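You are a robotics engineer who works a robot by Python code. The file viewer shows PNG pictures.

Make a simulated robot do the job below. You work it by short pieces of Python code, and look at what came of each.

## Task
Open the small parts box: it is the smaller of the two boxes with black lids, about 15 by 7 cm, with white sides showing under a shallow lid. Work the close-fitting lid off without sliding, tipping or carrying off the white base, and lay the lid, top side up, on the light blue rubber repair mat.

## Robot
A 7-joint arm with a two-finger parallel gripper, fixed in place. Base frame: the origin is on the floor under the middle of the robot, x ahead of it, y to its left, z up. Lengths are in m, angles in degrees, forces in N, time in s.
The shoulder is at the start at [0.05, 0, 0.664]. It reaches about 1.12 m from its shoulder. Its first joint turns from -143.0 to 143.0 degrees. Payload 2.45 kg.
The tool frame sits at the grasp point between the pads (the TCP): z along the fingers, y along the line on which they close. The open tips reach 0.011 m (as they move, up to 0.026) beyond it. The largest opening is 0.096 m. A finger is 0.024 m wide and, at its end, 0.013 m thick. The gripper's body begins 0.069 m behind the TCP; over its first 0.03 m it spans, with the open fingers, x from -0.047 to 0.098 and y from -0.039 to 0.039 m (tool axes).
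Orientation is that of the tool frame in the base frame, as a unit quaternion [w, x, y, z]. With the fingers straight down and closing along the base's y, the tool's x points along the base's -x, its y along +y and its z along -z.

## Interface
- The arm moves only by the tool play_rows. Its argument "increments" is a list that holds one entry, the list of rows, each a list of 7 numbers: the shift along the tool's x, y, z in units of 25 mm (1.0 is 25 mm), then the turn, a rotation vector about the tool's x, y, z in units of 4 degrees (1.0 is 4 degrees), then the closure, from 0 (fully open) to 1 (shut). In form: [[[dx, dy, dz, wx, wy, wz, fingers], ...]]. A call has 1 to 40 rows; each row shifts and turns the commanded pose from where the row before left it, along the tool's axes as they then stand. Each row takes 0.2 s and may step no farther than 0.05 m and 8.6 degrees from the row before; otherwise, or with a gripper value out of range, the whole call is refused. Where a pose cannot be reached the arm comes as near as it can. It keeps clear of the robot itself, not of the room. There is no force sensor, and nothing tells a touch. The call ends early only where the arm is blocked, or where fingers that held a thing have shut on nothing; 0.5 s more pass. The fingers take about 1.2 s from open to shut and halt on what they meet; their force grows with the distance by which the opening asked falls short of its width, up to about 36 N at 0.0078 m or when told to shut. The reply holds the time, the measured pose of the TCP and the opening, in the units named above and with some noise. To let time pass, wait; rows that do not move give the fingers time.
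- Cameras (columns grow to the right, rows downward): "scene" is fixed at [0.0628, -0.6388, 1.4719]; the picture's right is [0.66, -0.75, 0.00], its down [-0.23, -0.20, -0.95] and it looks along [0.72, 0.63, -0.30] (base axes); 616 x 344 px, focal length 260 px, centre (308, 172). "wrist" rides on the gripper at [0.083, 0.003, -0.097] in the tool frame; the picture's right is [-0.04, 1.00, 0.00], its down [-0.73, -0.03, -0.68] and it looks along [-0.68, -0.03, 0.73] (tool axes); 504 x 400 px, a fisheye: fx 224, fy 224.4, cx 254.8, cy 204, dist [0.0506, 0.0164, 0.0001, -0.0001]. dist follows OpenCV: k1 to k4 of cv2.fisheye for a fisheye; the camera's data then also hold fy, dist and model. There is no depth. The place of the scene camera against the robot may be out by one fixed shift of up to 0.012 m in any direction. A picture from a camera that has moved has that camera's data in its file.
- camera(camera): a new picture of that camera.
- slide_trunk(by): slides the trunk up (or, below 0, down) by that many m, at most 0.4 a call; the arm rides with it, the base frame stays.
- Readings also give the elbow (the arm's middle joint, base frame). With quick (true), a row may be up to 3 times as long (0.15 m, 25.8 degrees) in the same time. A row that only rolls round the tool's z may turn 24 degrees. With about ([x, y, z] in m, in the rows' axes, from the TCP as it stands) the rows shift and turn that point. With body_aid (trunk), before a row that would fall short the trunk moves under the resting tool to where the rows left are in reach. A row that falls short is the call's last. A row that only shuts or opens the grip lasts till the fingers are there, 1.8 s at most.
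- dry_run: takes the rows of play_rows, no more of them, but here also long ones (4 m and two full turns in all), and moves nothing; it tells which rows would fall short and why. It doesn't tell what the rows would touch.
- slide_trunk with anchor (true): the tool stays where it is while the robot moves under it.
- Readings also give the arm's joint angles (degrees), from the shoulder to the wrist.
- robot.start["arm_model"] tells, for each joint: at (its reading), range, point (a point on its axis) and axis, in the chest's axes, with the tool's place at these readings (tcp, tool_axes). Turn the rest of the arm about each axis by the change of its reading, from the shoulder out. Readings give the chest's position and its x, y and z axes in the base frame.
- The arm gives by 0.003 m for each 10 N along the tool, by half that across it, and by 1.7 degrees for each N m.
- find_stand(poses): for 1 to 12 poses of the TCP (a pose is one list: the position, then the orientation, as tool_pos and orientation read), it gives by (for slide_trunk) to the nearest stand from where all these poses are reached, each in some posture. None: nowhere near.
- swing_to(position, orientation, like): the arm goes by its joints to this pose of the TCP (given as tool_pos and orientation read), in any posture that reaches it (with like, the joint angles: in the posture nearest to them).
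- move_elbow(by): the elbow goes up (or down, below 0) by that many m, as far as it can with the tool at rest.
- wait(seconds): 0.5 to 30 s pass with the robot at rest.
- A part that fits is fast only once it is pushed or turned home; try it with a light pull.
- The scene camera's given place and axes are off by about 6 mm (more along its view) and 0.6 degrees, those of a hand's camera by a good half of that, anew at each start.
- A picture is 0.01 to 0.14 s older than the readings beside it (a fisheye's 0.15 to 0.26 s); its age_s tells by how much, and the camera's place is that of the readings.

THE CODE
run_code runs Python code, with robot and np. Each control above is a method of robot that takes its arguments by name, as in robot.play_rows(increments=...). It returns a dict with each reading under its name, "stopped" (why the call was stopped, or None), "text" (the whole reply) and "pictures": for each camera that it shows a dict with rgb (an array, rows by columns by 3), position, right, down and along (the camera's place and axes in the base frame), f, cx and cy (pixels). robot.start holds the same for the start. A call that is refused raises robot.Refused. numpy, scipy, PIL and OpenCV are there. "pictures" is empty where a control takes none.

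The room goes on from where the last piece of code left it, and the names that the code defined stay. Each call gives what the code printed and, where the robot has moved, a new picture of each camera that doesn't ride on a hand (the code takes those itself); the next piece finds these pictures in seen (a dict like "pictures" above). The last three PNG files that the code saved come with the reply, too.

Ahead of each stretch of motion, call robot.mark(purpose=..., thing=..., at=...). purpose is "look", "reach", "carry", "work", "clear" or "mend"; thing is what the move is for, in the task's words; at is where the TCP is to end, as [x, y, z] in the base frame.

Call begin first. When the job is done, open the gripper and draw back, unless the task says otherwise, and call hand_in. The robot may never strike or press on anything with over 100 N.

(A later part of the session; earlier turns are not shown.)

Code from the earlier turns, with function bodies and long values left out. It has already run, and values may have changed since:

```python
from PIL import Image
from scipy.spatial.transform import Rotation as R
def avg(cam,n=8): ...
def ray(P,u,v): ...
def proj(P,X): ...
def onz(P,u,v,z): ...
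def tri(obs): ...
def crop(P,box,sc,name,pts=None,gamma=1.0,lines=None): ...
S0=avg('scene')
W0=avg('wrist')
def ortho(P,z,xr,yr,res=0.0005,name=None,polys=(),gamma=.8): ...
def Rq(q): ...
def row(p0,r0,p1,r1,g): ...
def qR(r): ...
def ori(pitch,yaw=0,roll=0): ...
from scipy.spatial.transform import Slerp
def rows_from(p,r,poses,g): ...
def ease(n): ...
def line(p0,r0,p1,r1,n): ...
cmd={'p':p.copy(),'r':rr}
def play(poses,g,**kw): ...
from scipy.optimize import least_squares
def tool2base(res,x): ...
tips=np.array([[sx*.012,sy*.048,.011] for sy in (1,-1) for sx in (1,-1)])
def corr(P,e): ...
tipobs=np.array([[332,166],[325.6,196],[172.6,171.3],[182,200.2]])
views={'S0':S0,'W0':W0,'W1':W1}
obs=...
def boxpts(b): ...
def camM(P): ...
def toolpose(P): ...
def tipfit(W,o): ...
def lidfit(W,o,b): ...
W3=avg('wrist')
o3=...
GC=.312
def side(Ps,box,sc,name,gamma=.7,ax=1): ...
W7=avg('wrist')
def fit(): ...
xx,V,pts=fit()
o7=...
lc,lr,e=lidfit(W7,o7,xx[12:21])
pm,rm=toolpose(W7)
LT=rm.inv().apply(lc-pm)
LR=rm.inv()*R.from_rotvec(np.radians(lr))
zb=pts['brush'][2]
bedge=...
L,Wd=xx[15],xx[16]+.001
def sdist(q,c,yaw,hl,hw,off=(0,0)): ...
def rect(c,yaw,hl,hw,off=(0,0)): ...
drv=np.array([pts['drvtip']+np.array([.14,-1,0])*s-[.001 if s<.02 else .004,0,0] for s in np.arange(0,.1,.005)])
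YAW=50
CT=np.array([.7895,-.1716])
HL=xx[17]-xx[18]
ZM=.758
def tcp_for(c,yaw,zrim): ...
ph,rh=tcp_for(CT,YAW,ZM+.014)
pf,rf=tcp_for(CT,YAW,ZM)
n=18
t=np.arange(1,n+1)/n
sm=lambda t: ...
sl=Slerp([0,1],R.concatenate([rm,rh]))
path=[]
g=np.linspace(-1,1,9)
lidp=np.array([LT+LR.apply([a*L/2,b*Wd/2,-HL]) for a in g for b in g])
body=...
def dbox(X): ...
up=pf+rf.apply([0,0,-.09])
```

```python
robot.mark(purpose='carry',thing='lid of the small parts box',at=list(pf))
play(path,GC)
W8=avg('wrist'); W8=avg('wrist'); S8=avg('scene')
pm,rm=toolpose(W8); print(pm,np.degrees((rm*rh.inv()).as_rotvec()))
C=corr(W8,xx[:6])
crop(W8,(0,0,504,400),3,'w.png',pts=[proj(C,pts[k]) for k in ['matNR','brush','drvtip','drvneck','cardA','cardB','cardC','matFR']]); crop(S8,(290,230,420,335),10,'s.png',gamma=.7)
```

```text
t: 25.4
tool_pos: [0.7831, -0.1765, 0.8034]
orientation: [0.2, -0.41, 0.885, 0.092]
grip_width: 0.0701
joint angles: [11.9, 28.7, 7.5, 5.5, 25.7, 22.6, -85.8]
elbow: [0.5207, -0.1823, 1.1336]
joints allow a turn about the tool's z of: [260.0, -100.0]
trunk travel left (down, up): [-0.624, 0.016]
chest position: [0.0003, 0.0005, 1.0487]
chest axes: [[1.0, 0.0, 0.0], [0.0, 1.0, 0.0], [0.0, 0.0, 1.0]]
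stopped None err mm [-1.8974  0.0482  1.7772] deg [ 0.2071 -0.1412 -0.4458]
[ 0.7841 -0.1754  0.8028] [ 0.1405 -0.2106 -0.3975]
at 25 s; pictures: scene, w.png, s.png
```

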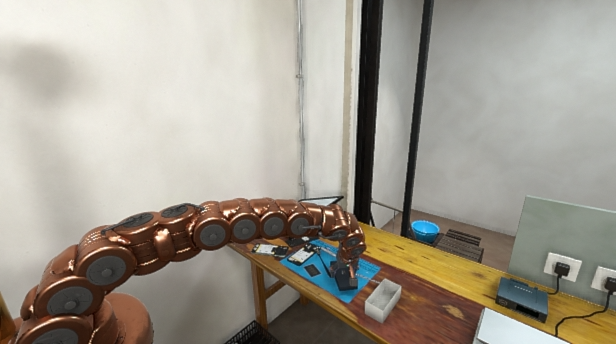

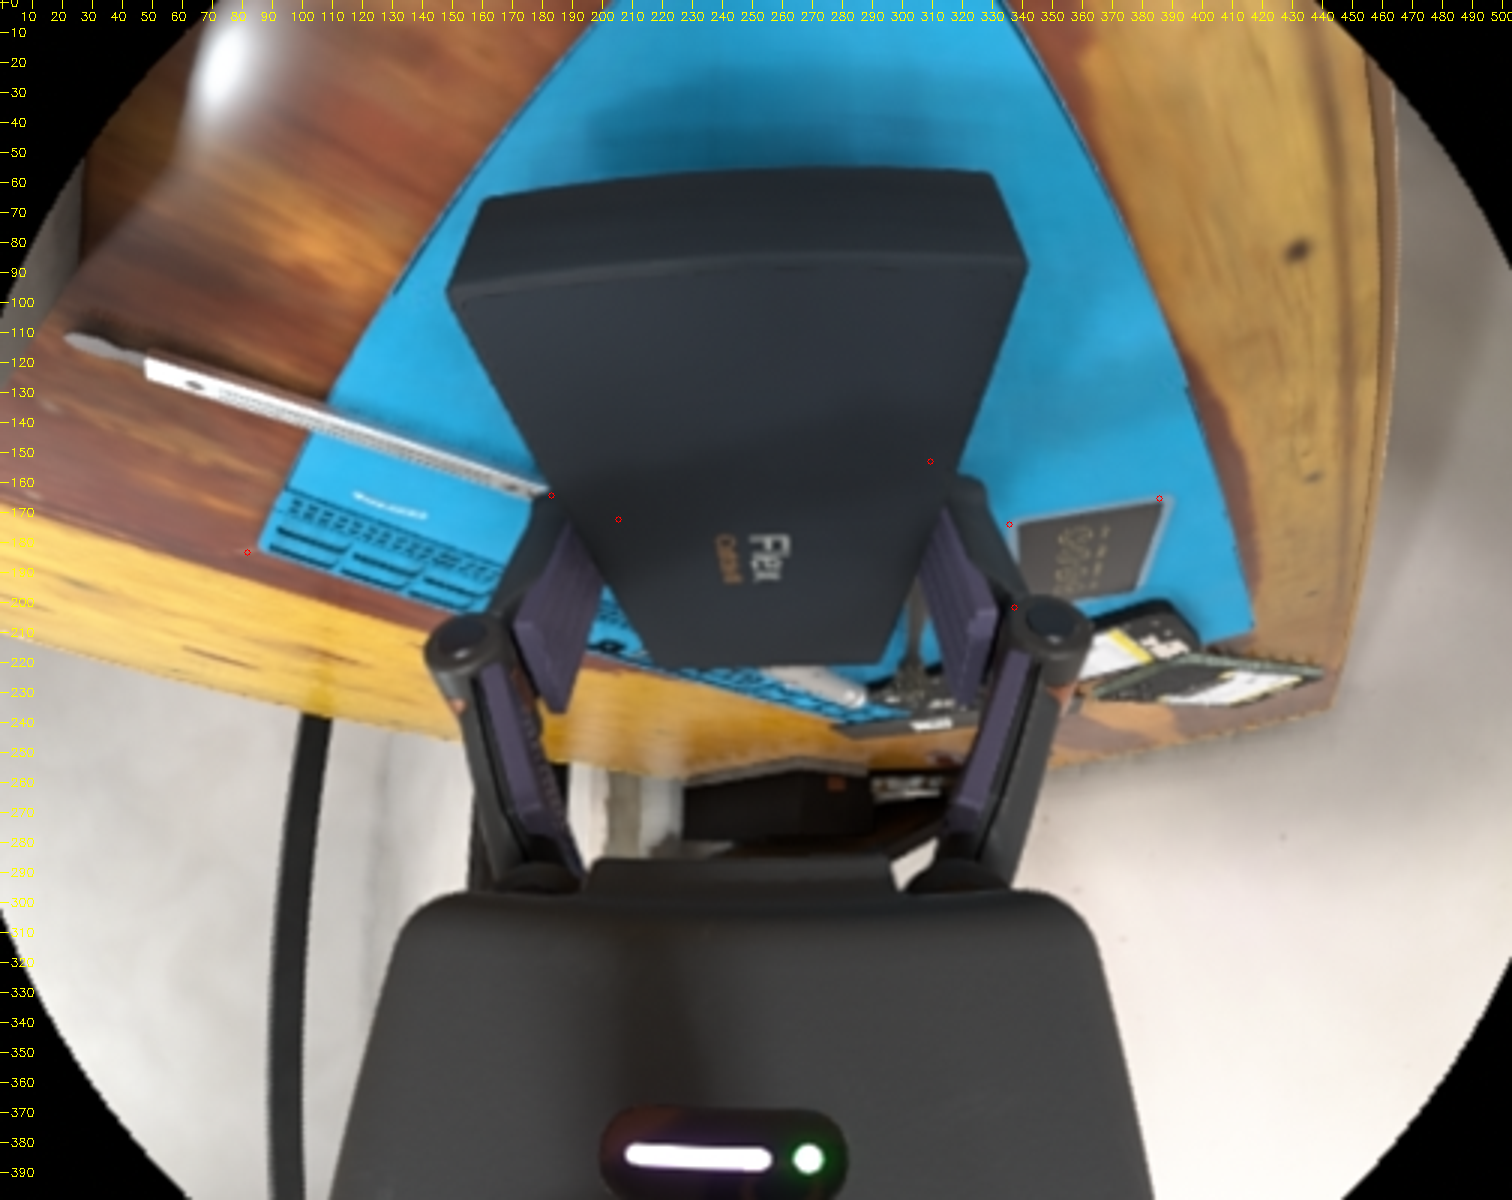

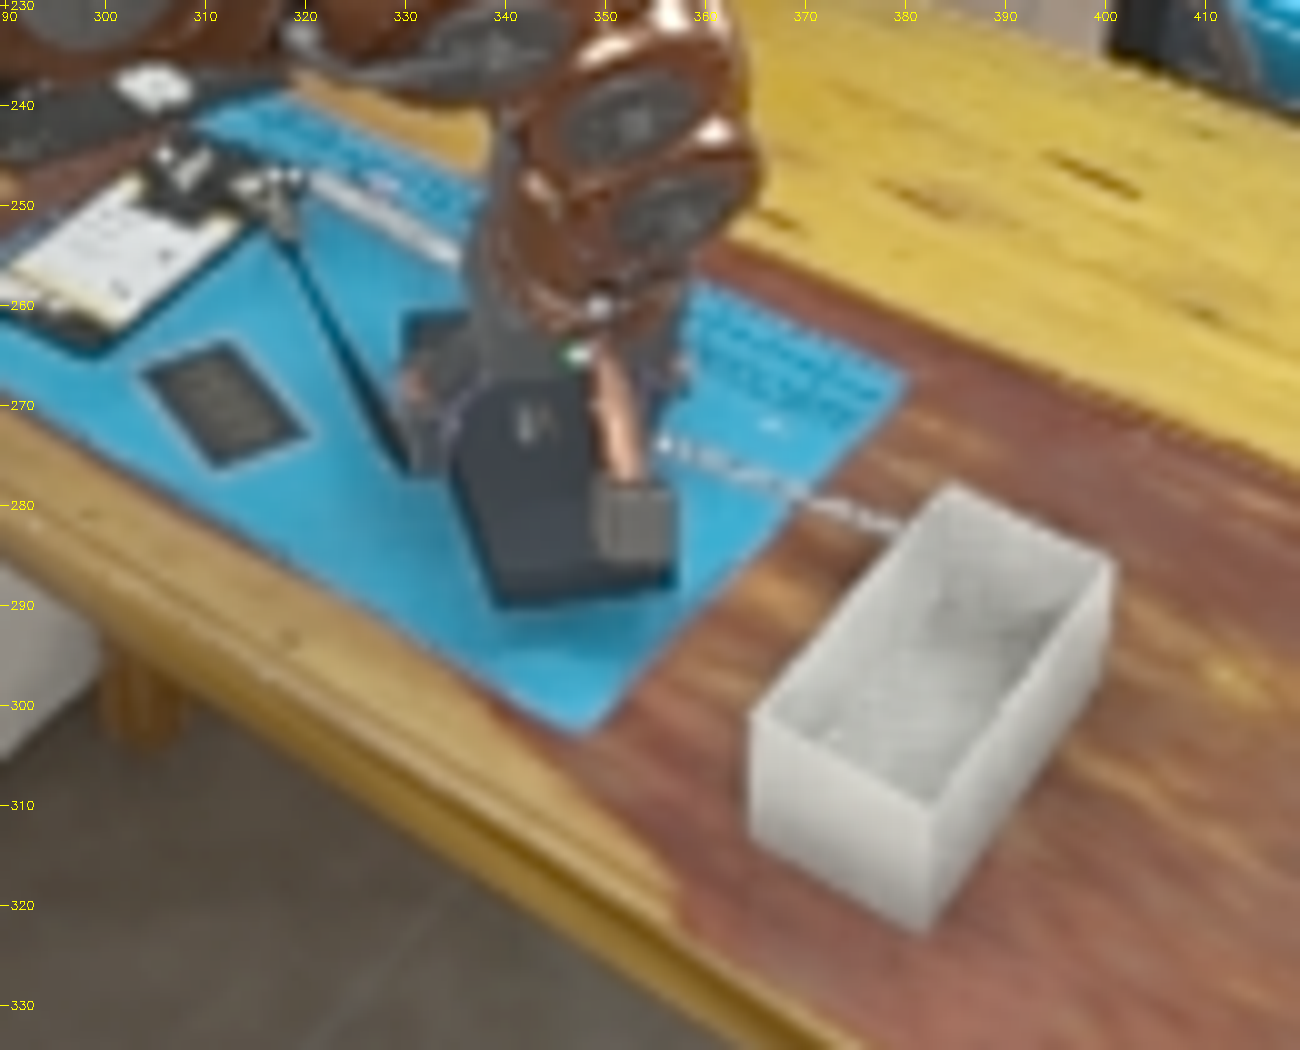

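```python
crop(W8,(10,95,200,200),8,'w.png',gamma=.7); crop(W8,(280,60,450,240),7,'w2.png',gamma=.7)
a=ortho(corr(W8,xx[:6]),.758,(.66,.96),(-.34,.0),res=.0004); b=ortho(V['W1'],.758,(.66,.96),(-.34,.0),res=.0004)
Image.fromarray(np.concatenate([a,b],1)).save('w3.png')
```

```text
at 25 s; pictures: w.png, w2.png, w3.png
```

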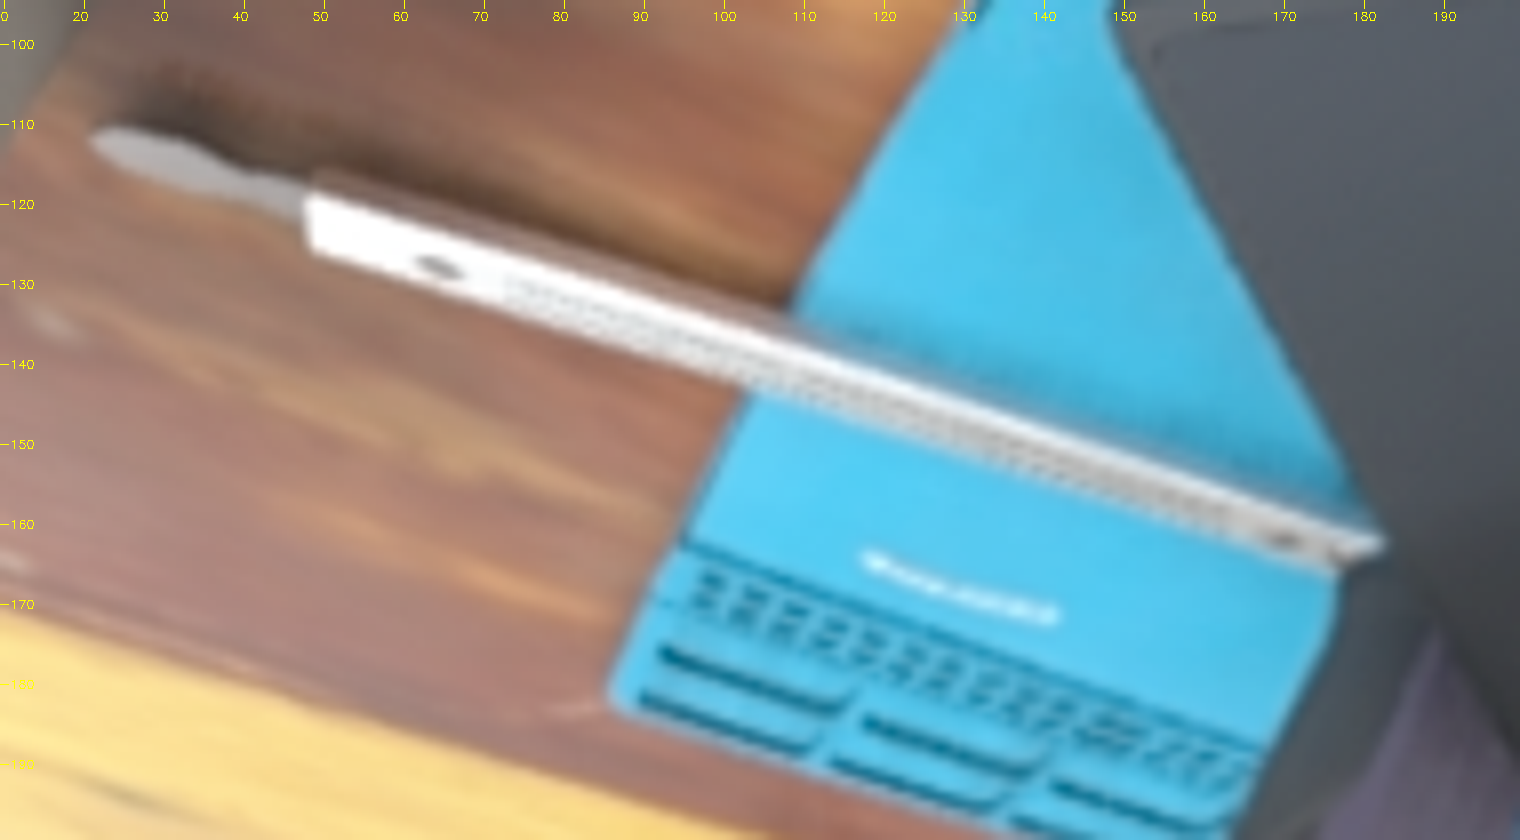

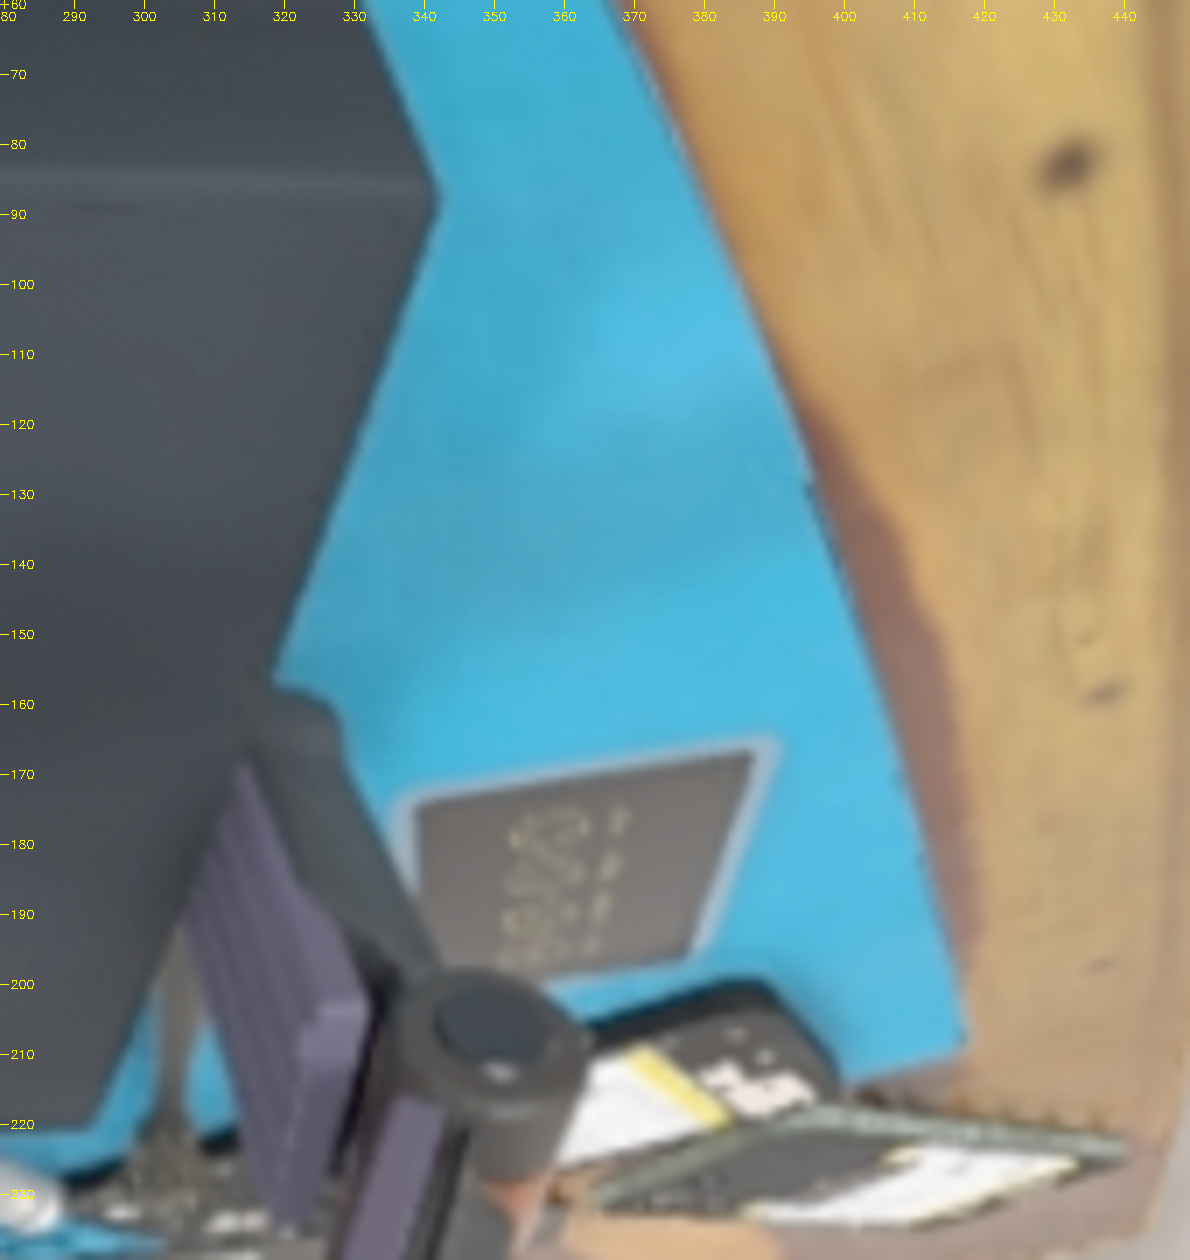

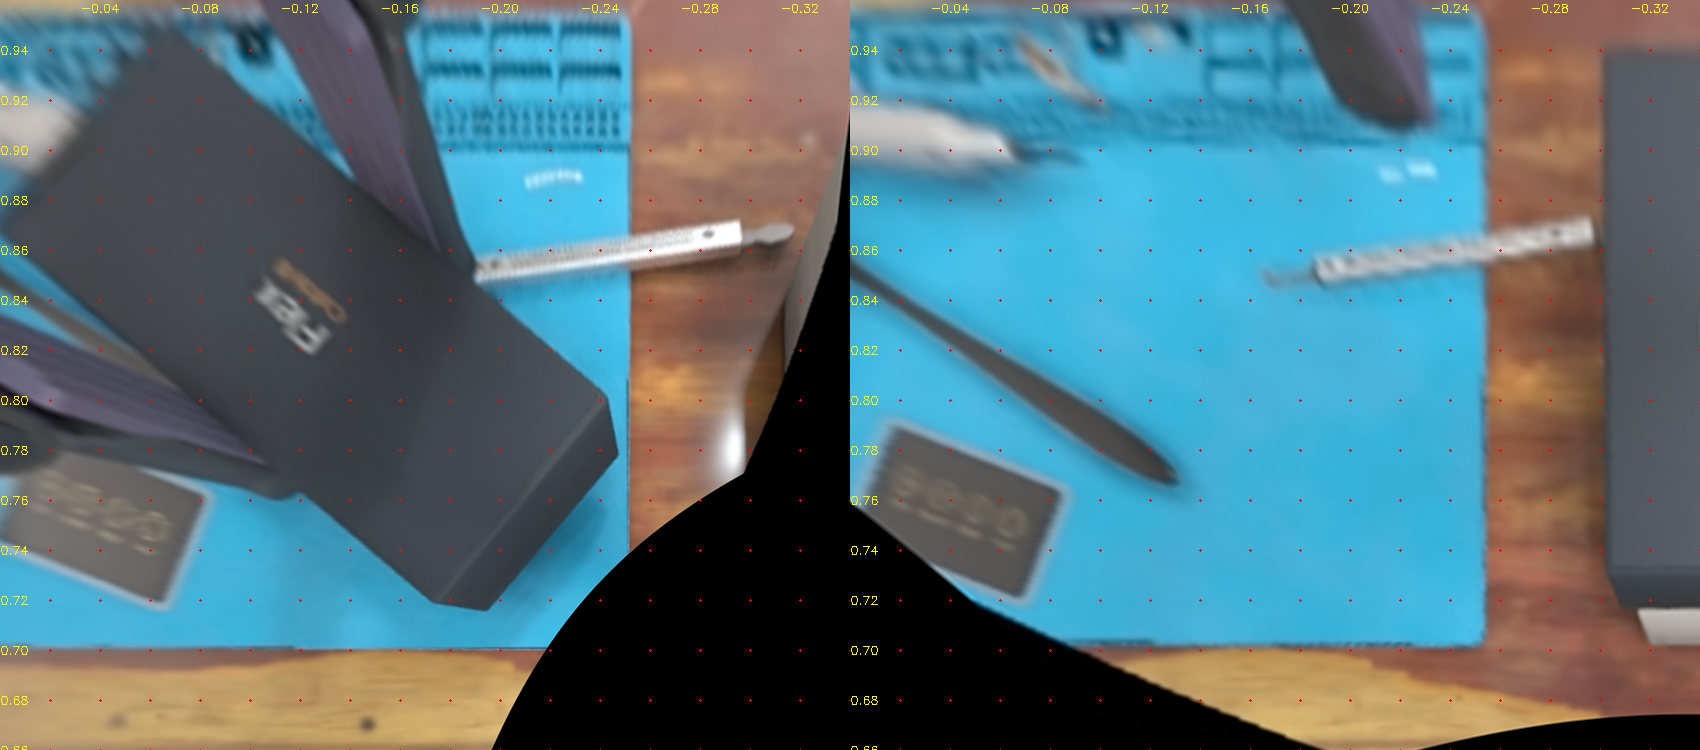

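```python
views['W8']=W8
obs['cardA']['W8']=(387.6,166.4); obs['cardB']['W8']=(338,174); obs['cardD']['W8']=(378,196)
obs['knot1']={'W0':(258.6,187.4),'W8':(431.8,83),'S0':(318.6,293.4)}
obs['knot2']={'W0':(306.6,187),'W8':(437,158.4)}
obs['hole1']={'W1':(306.8,150),'W8':(64.4,128)}
obs['hole2']={'W1':(369.8,145.3),'W8':(169.8,162),'W7':(382.3,148)}
obs['hend']={'W1':(296.4,152.7),'W8':(48.4,125.8)}
xx,V,pts=fit()
def lidfitC(C,o,b,x0):
    B=boxpts(np.r_[0,0,0,b[3:]]); 
    s=least_squares(lambda x:np.ravel([proj(C,R.from_rotvec(x[3:]).apply(B[k]-[0,0,b[5]])+x[:3])-uv for k,uv in o.items()]),x0); return s.x[:3],R.from_rotvec(s.x[3:])
lc,lr=lidfitC(V['W8'],o7,xx[12:21],np.r_[CT,.79,0,0,.87]); eul=lr.as_euler('ZYX',degrees=True); HL=xx[17]-xx[18]; print(lc,eul,'rim z',lc[2]-HL)
L,Wd=xx[15],xx[16]+.001
bedge=np.array([onz(V['W7'],u,v,pts['brush'][2]) for u,v in [(463.5,103.5),(461.3,106),(460.8,110),(461.8,117),(464.5,124),(469,132),(474,140),(479,151)]])
drv=np.array([pts['drvtip']+np.array([.14,-1,0])*s-[.001 if s<.02 else .004,0,0] for s in np.arange(0,.1,.005)])
y=np.radians(eul[0]); c=lc[:2]
print('brush',sdist(bedge,c,y,L/2,Wd/2),'tool',sdist(drv,c,y,L/2,Wd/2)[:6]); print(rect(c,y,L/2,Wd/2))
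ortho(V['W1'],.7605,(.66,.96),(-.34,.0),res=.0003,polys=[rect(c,y,L/2,Wd/2),rect(c,y,.011,.0065,(.002,Wd/2+.0065)),rect(c,y,.011,.0065,(.002,-Wd/2-.0065))],name='w.png');
```

```text
rms 0.6434438603964988
wrist [ 0.0008  0.0021 -0.0008  0.0057  0.0028 -0.0017] scene [-0.0022  0.0021  0.0056 -0.     -0.0032  0.0093]
box [ 0.7738 -0.35    0.0063  0.1492  0.0697  0.8092  0.7896  0.7553  0.0038] [0.0012 0.0006 0.0033 0.0011 0.0004 0.0009 0.001  0.0012 0.0001]
[[ 0.      0.0006 -0.0003 -0.0013 -0.0001 -0.0013]
 [ 0.0004  0.0007 -0.0027  0.0008  0.0007  0.0043]
 [-0.0001 -0.001   0.0003  0.0012 -0.0001  0.0001]
 [ 0.0006 -0.0015 -0.0008  0.0008  0.0004 -0.0002]
 [-0.0009  0.0001  0.0016 -0.0006 -0.0003 -0.0002]
 [-0.0006  0.0001  0.0002 -0.0002 -0.0005 -0.0008]]
matNR [ 0.7003 -0.2532  0.7572]
matFR [ 0.9512 -0.2547  0.7609]
cardA [ 0.7187 -0.0703  0.76  ]
cardB [ 0.762  -0.0858  0.7592]
cardC [ 0.7884 -0.019   0.7585]
cardD [ 0.7437 -0.005   0.7601]
brush [ 0.7628 -0.1349  0.7619]
drvtip [ 0.8426 -0.1688  0.7608]
drvneck [ 0.8446 -0.1899  0.7611]
pentip [ 0.8801 -0.1074  0.768 ]
knot1 [ 0.671  -0.1472  0.7574]
knot2 [ 0.6723 -0.0476  0.7575]
hole1 [ 0.8625 -0.283   0.7611]
hole2 [ 0.8274 -0.21    0.777 ]
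hend [ 0.8724 -0.2958  0.7584]
[ 0.7893 -0.1709  0.7929] [49.6614 -0.2299 -0.1423] rim z 0.773262598809819
brush [0.0085 0.0056 0.0042 0.0037 0.0054 0.0095 0.0294 0.0695] tool [0.0032 0.0069 0.0107 0.0145 0.016  0.0197]
[[ 0.8106 -0.0912]
 [ 0.8645 -0.1369]
 [ 0.7679 -0.2506]
 [ 0.7141 -0.2049]]
at 25 s; pictures: w.png
```

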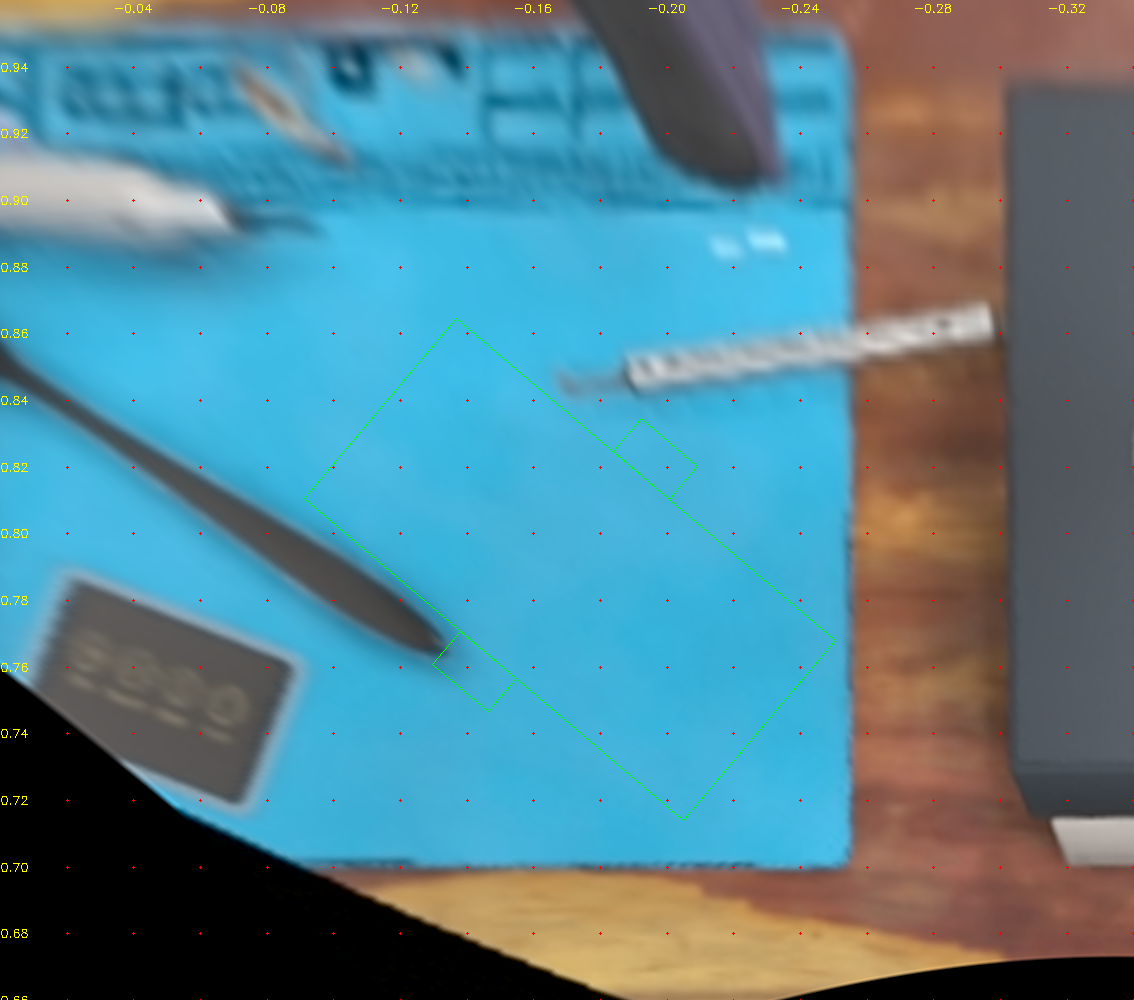

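```python
del obs['hole2']
cmd['p']=pm.copy(); cmd['r']=rm
pf=pm+[.0002,-.0002,-.0155]
robot.mark(purpose='carry',thing='lid of the small parts box',at=list(pf))
play(line(pm,rm,pf,rm,8),GC)
W9=avg('wrist'); W9=avg('wrist'); S9=avg('scene')
pm,rm=toolpose(W9); print(pm,np.degrees((rm*rh.inv()).as_rotvec()))
crop(W9,(0,0,504,400),3,'w.png'); crop(S9,(290,230,420,335),10,'s.png',gamma=.7); side([W8,W9],(130,30,380,110),6,'w2.png',ax=0)
```

```text
t: 27.1
tool_pos: [0.7838, -0.1774, 0.7888]
orientation: [0.199, -0.411, 0.885, 0.092]
grip_width: 0.0701
joint angles: [12.1, 29.4, 7.4, 4.9, 26.2, 22.7, -86.0]
elbow: [0.5203, -0.1812, 1.1207]
joints allow a turn about the tool's z of: [260.0, -100.0]
trunk travel left (down, up): [-0.624, 0.016]
chest position: [0.0002, 0.0005, 1.0488]
chest axes: [[1.0, -0.0001, 0.0001], [0.0001, 1.0, 0.0], [-0.0001, 0.0, 1.0]]
stopped None err mm [-0.4834 -1.7767  1.5181] deg [-0.0031  0.1602  0.0638]
[ 0.7853 -0.1764  0.7885] [ 0.1165  0.037  -0.3091]
at 27 s; pictures: scene, w.png, s.png, w2.png
```

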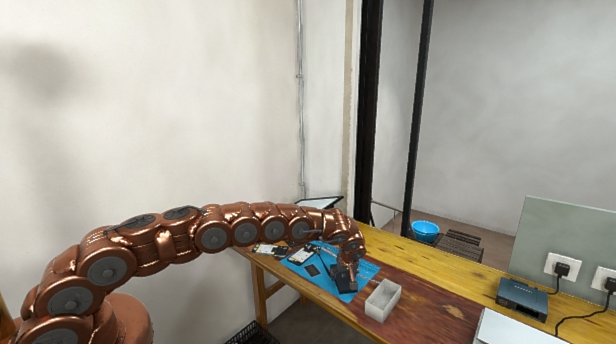

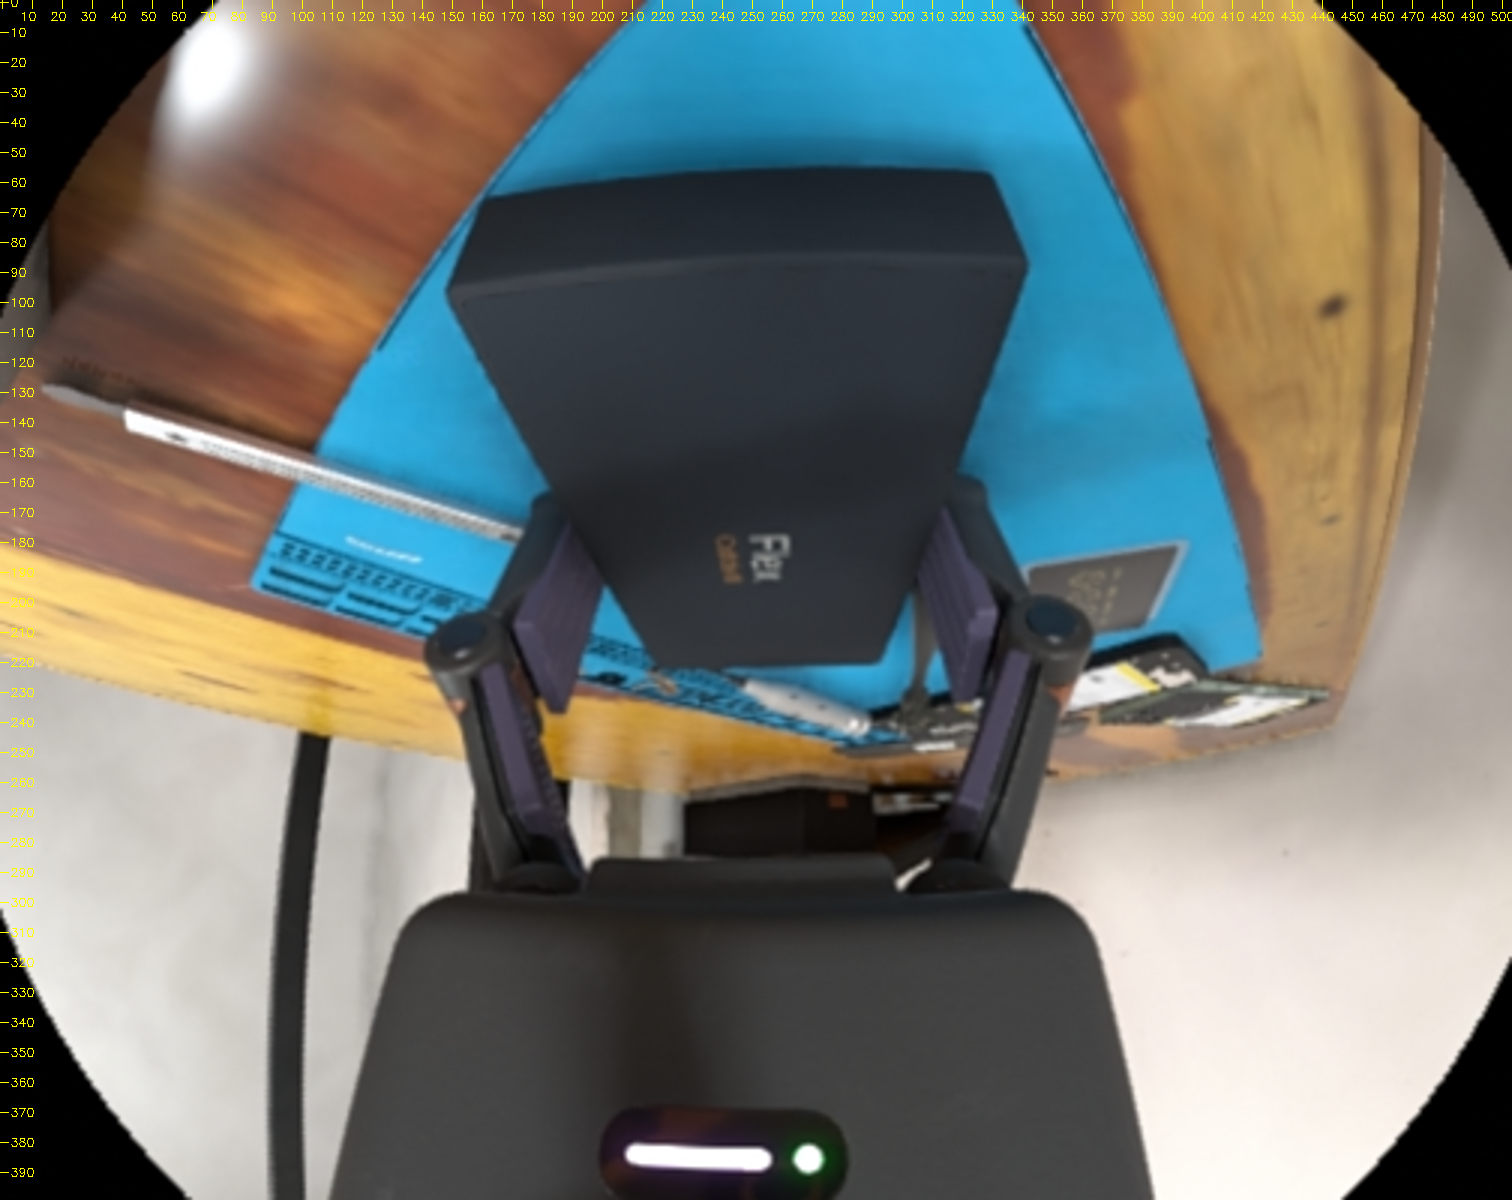

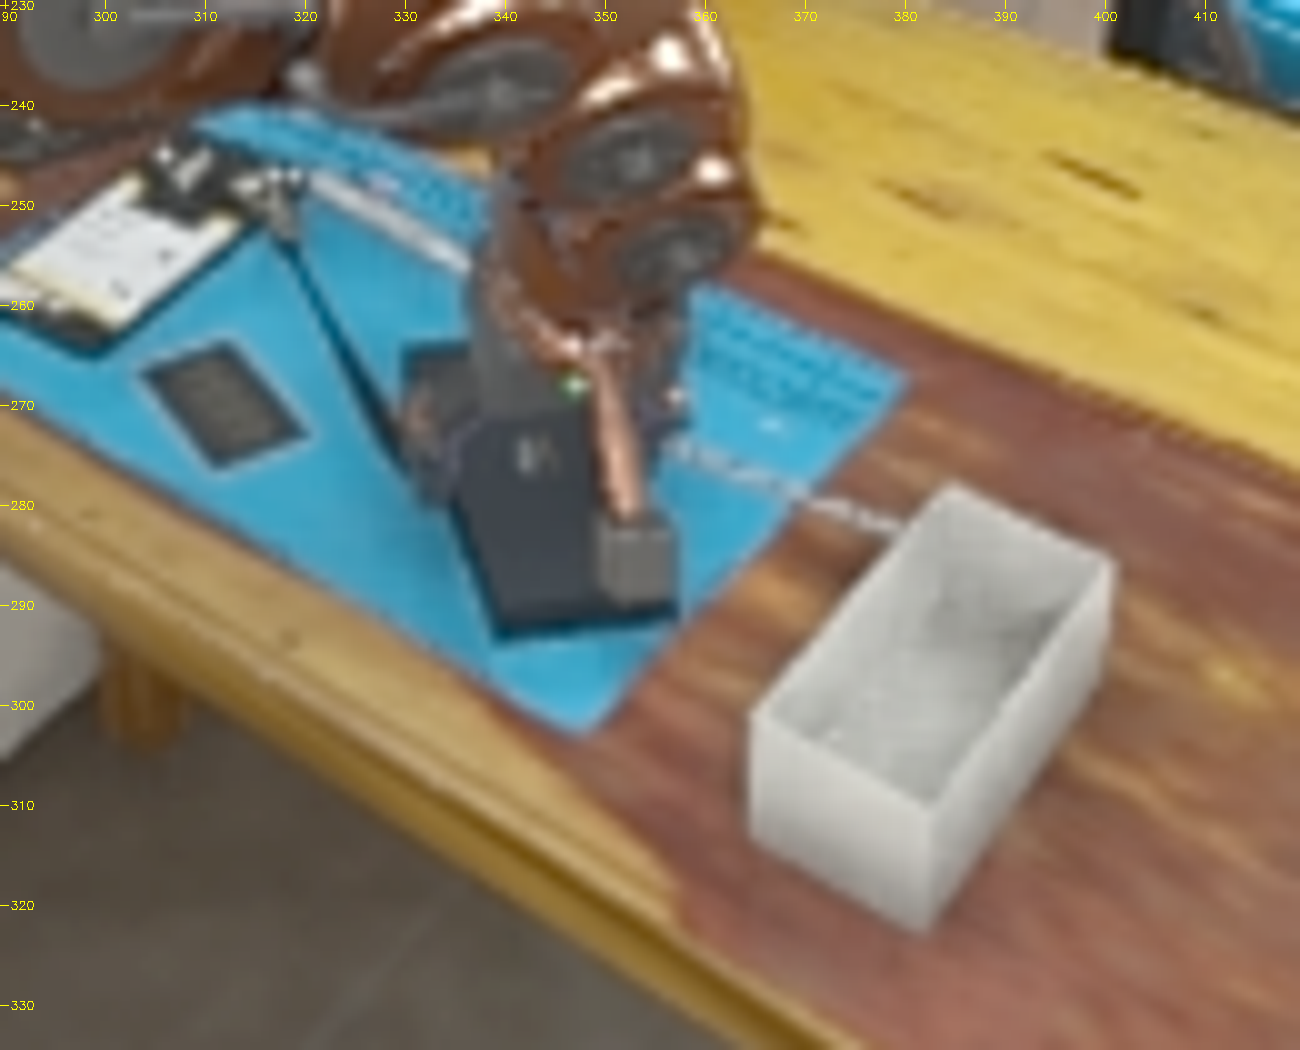

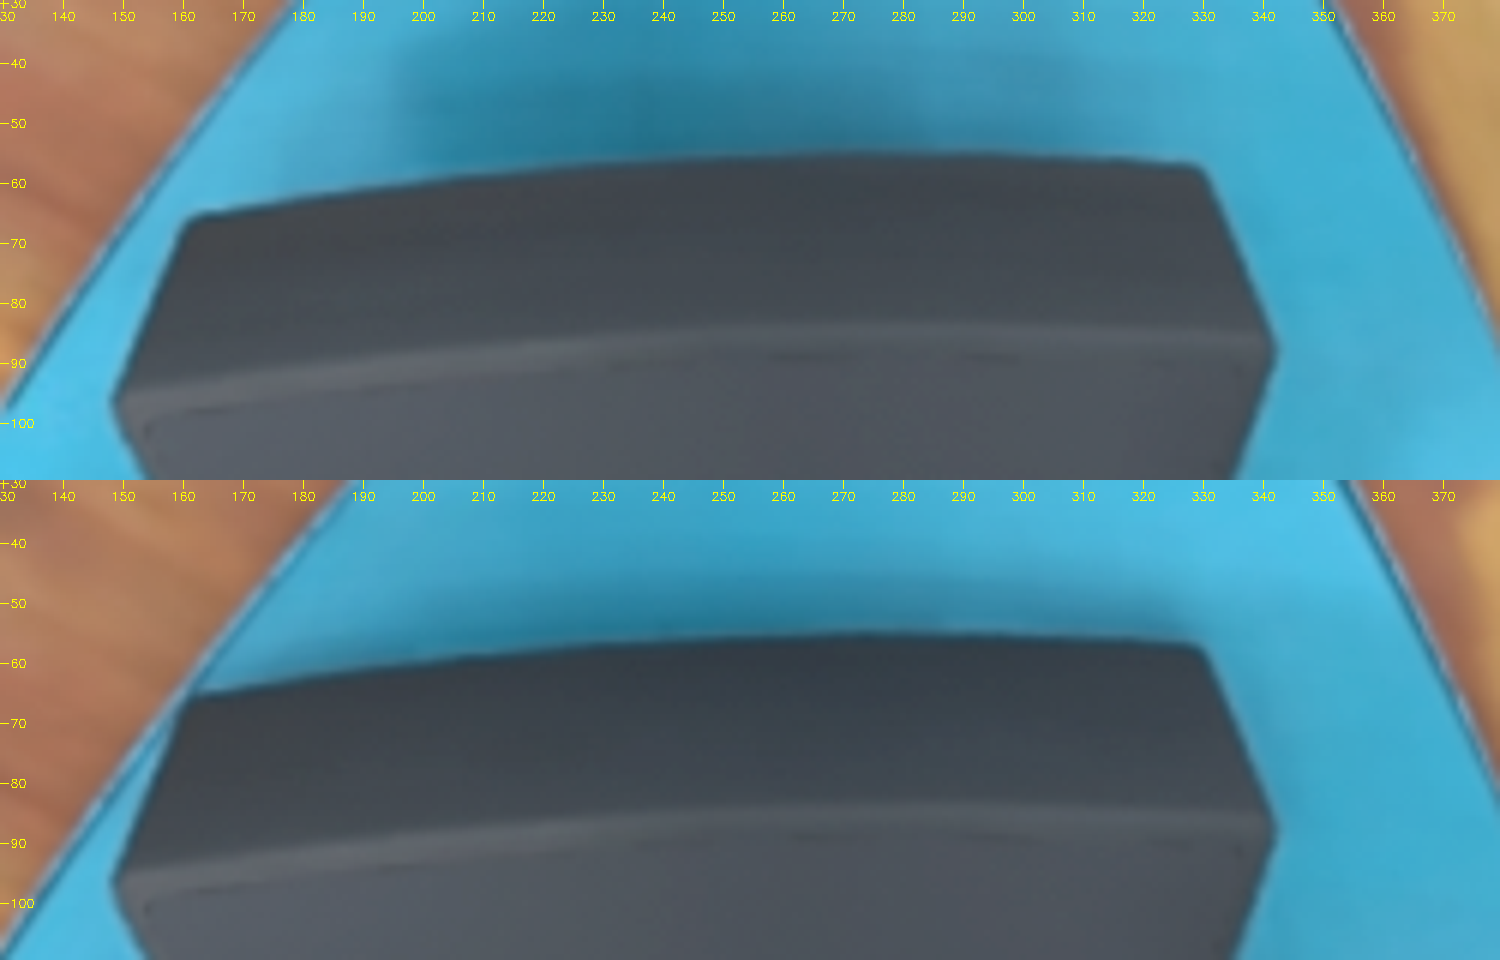

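```python
cmd['p']=pm.copy(); cmd['r']=rm
pf=pm+[0,.0006,-.0013]
robot.mark(purpose='carry',thing='lid of the small parts box',at=list(pf))
play(line(pm,rm,pf,rm,2),GC)
W10=avg('wrist',4)
robot.mark(purpose='clear',thing='lid of the small parts box',at=list(pf))
play([(pf,rm)]*3,[.26,.2,.14])
W11=avg('wrist'); W11=avg('wrist'); S11=avg('scene')
side([W10,W11],(120,30,380,250),3,'w.png'); crop(S11,(290,230,420,335),10,'s.png',gamma=.7)
```

```text
t: 27.6
tool_pos: [0.7839, -0.1774, 0.7887]
orientation: [0.199, -0.411, 0.885, 0.093]
grip_width: 0.0701
joint angles: [12.1, 29.5, 7.4, 4.8, 26.2, 22.8, -85.8]
elbow: [0.5246, -0.1817, 1.1181]
joints allow a turn about the tool's z of: [260.0, -100.0]
trunk travel left (down, up): [-0.624, 0.016]
chest position: [-0.0001, 0.0005, 1.0488]
chest axes: [[1.0, -0.0001, 0.0004], [0.0001, 1.0, 0.0], [-0.0004, 0.0, 1.0]]
stopped None err mm [-1.4266 -1.5775  1.4938] deg [ 0.1217 -0.0403 -0.0021]
t: 28.6
tool_pos: [0.7855, -0.1776, 0.7856]
orientation: [0.198, -0.411, 0.885, 0.092]
grip_width: 0.0824
joint angles: [12.0, 29.5, 7.4, 4.9, 26.2, 22.6, -85.9]
elbow: [0.5231, -0.1819, 1.1176]
joints allow a turn about the tool's z of: [260.0, -100.0]
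trunk travel left (down, up): [-0.624, 0.016]
chest position: [0.0004, 0.0005, 1.0487]
chest axes: [[1.0, 0.0, -0.0001], [0.0, 1.0, 0.0], [0.0001, 0.0, 1.0]]
stopped None err mm [ 0.1734 -1.7775 -1.6062] deg [-0.0268  0.014  -0.0143]
at 29 s; pictures: scene, w.png, s.png
```

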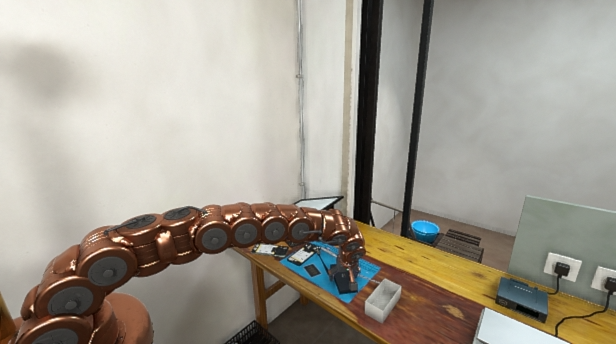

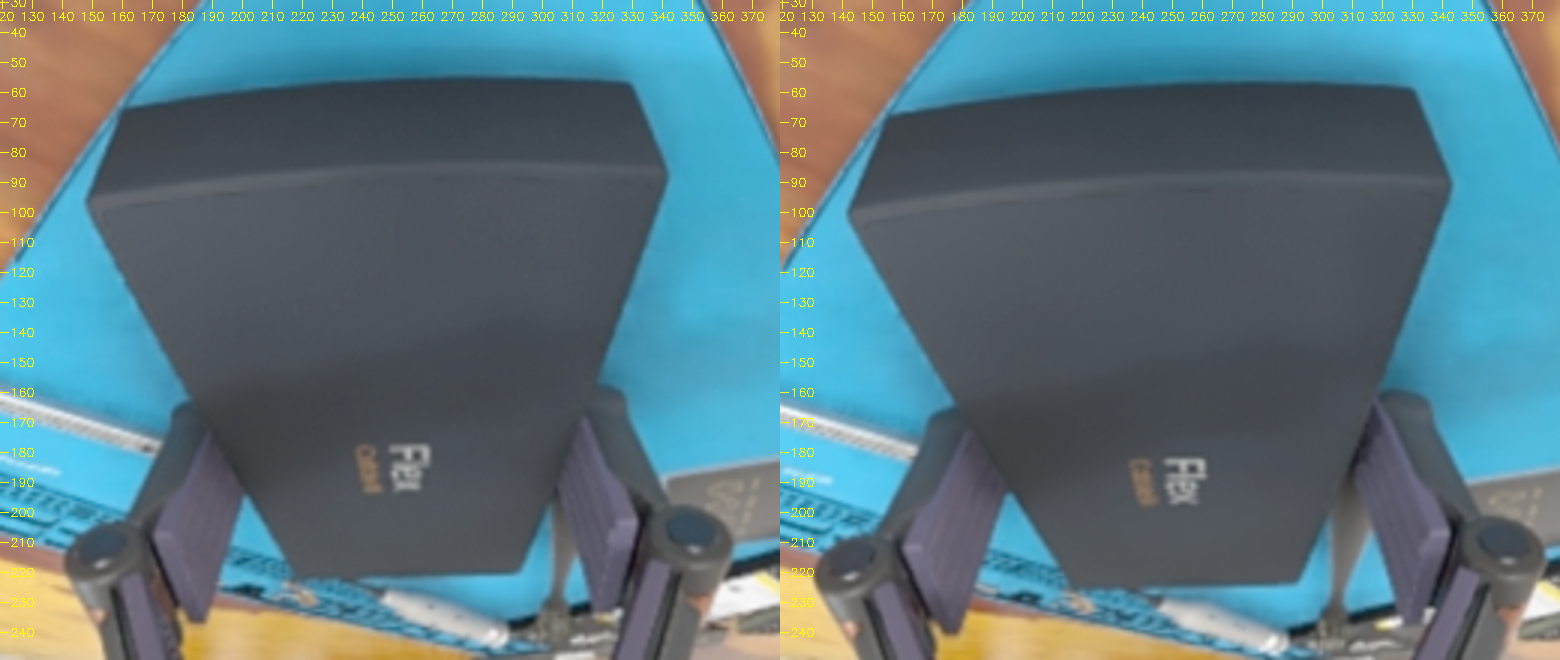

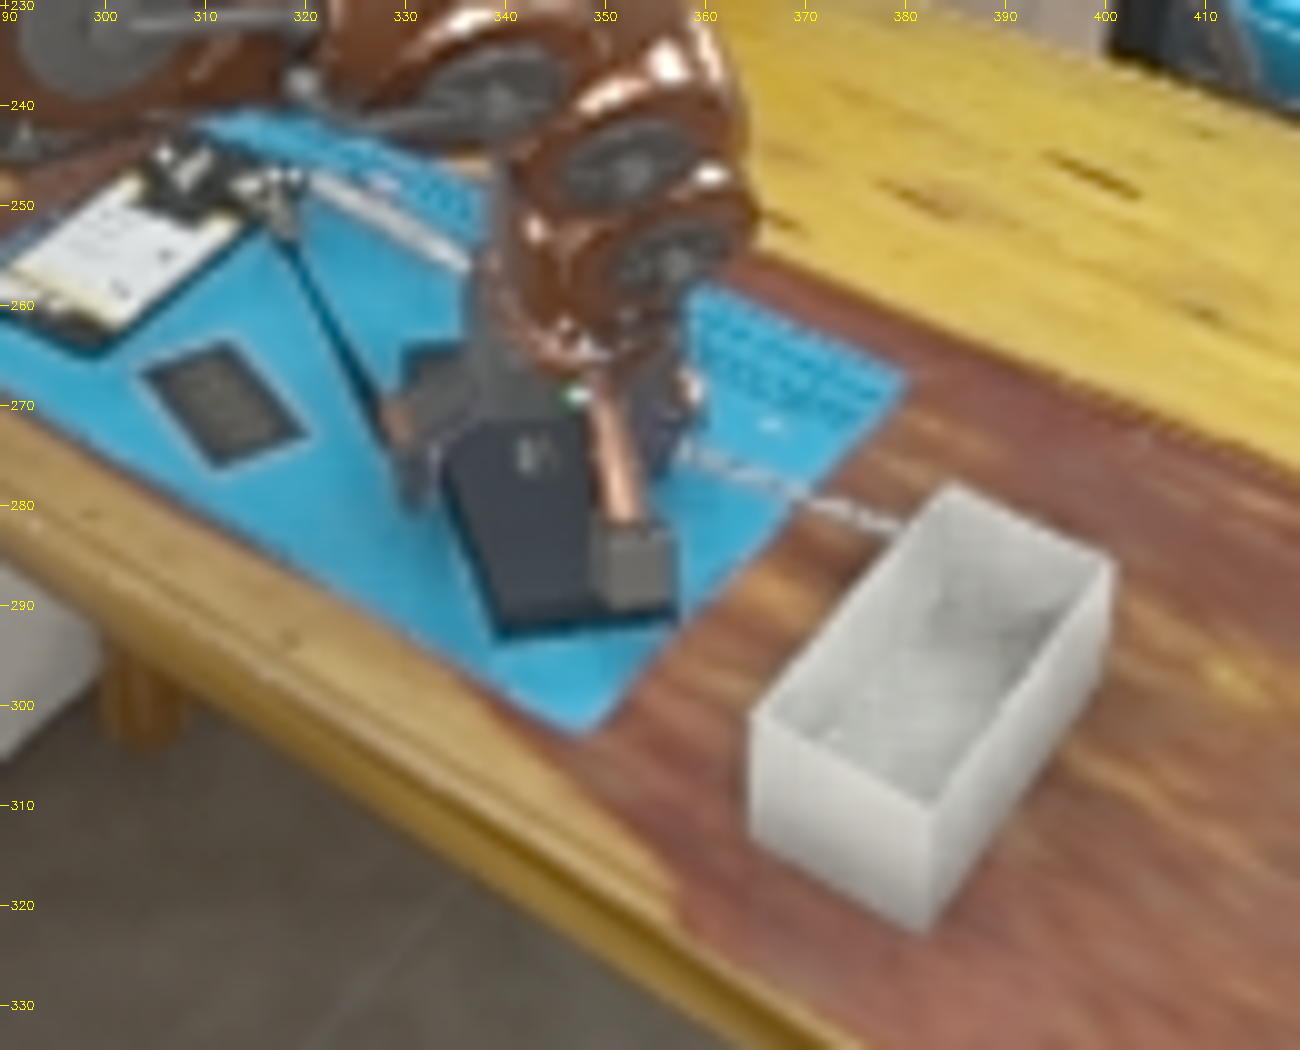

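```python
pm,rm=toolpose(W11); cmd['p']=pm.copy(); cmd['r']=rm
pe=pm+[-.075,-.045,.14]
path=[]
for s in ease(10):
    path.append((pm+np.array([-.03*s-.045*s**2,-.036*s-.009*s**2,.14*s]),rm))
gs=[.10,.05]+[0]*8
t=robot.dry_run(increments=[rows_from(pm,rm,path,gs)])['text']; print(t)
if t.startswith('every'):
    robot.mark(purpose='clear',thing='lid of the small parts box',at=list(pe))
    play(path,gs)
    W12=avg('wrist'); W12=avg('wrist'); S12=avg('scene')
    crop(W12,(0,0,504,400),3,'w.png'); side([S0,S12],(290,230,420,335),6,'s.png')
```

```text
every row is in reach
t: 31.0
tool_pos: [0.7095, -0.2208, 0.9247]
orientation: [0.198, -0.412, 0.885, 0.092]
grip_width: 0.0963
joint angles: [16.1, 21.0, 9.6, 11.7, 18.0, 22.2, -90.3]
elbow: [0.4559, -0.2162, 1.265]
joints allow a turn about the tool's z of: [260.0, -80.0]
trunk travel left (down, up): [-0.624, 0.016]
chest position: [0.0004, 0.0004, 1.0487]
chest axes: [[1.0, 0.0, -0.0001], [0.0, 1.0, 0.0001], [0.0001, -0.0001, 1.0]]
stopped None err mm [ 0.0554 -1.671  -0.0582] deg [-0.0715  0.0169 -0.0399]
at 31 s; pictures: scene, w.png, s.png
```

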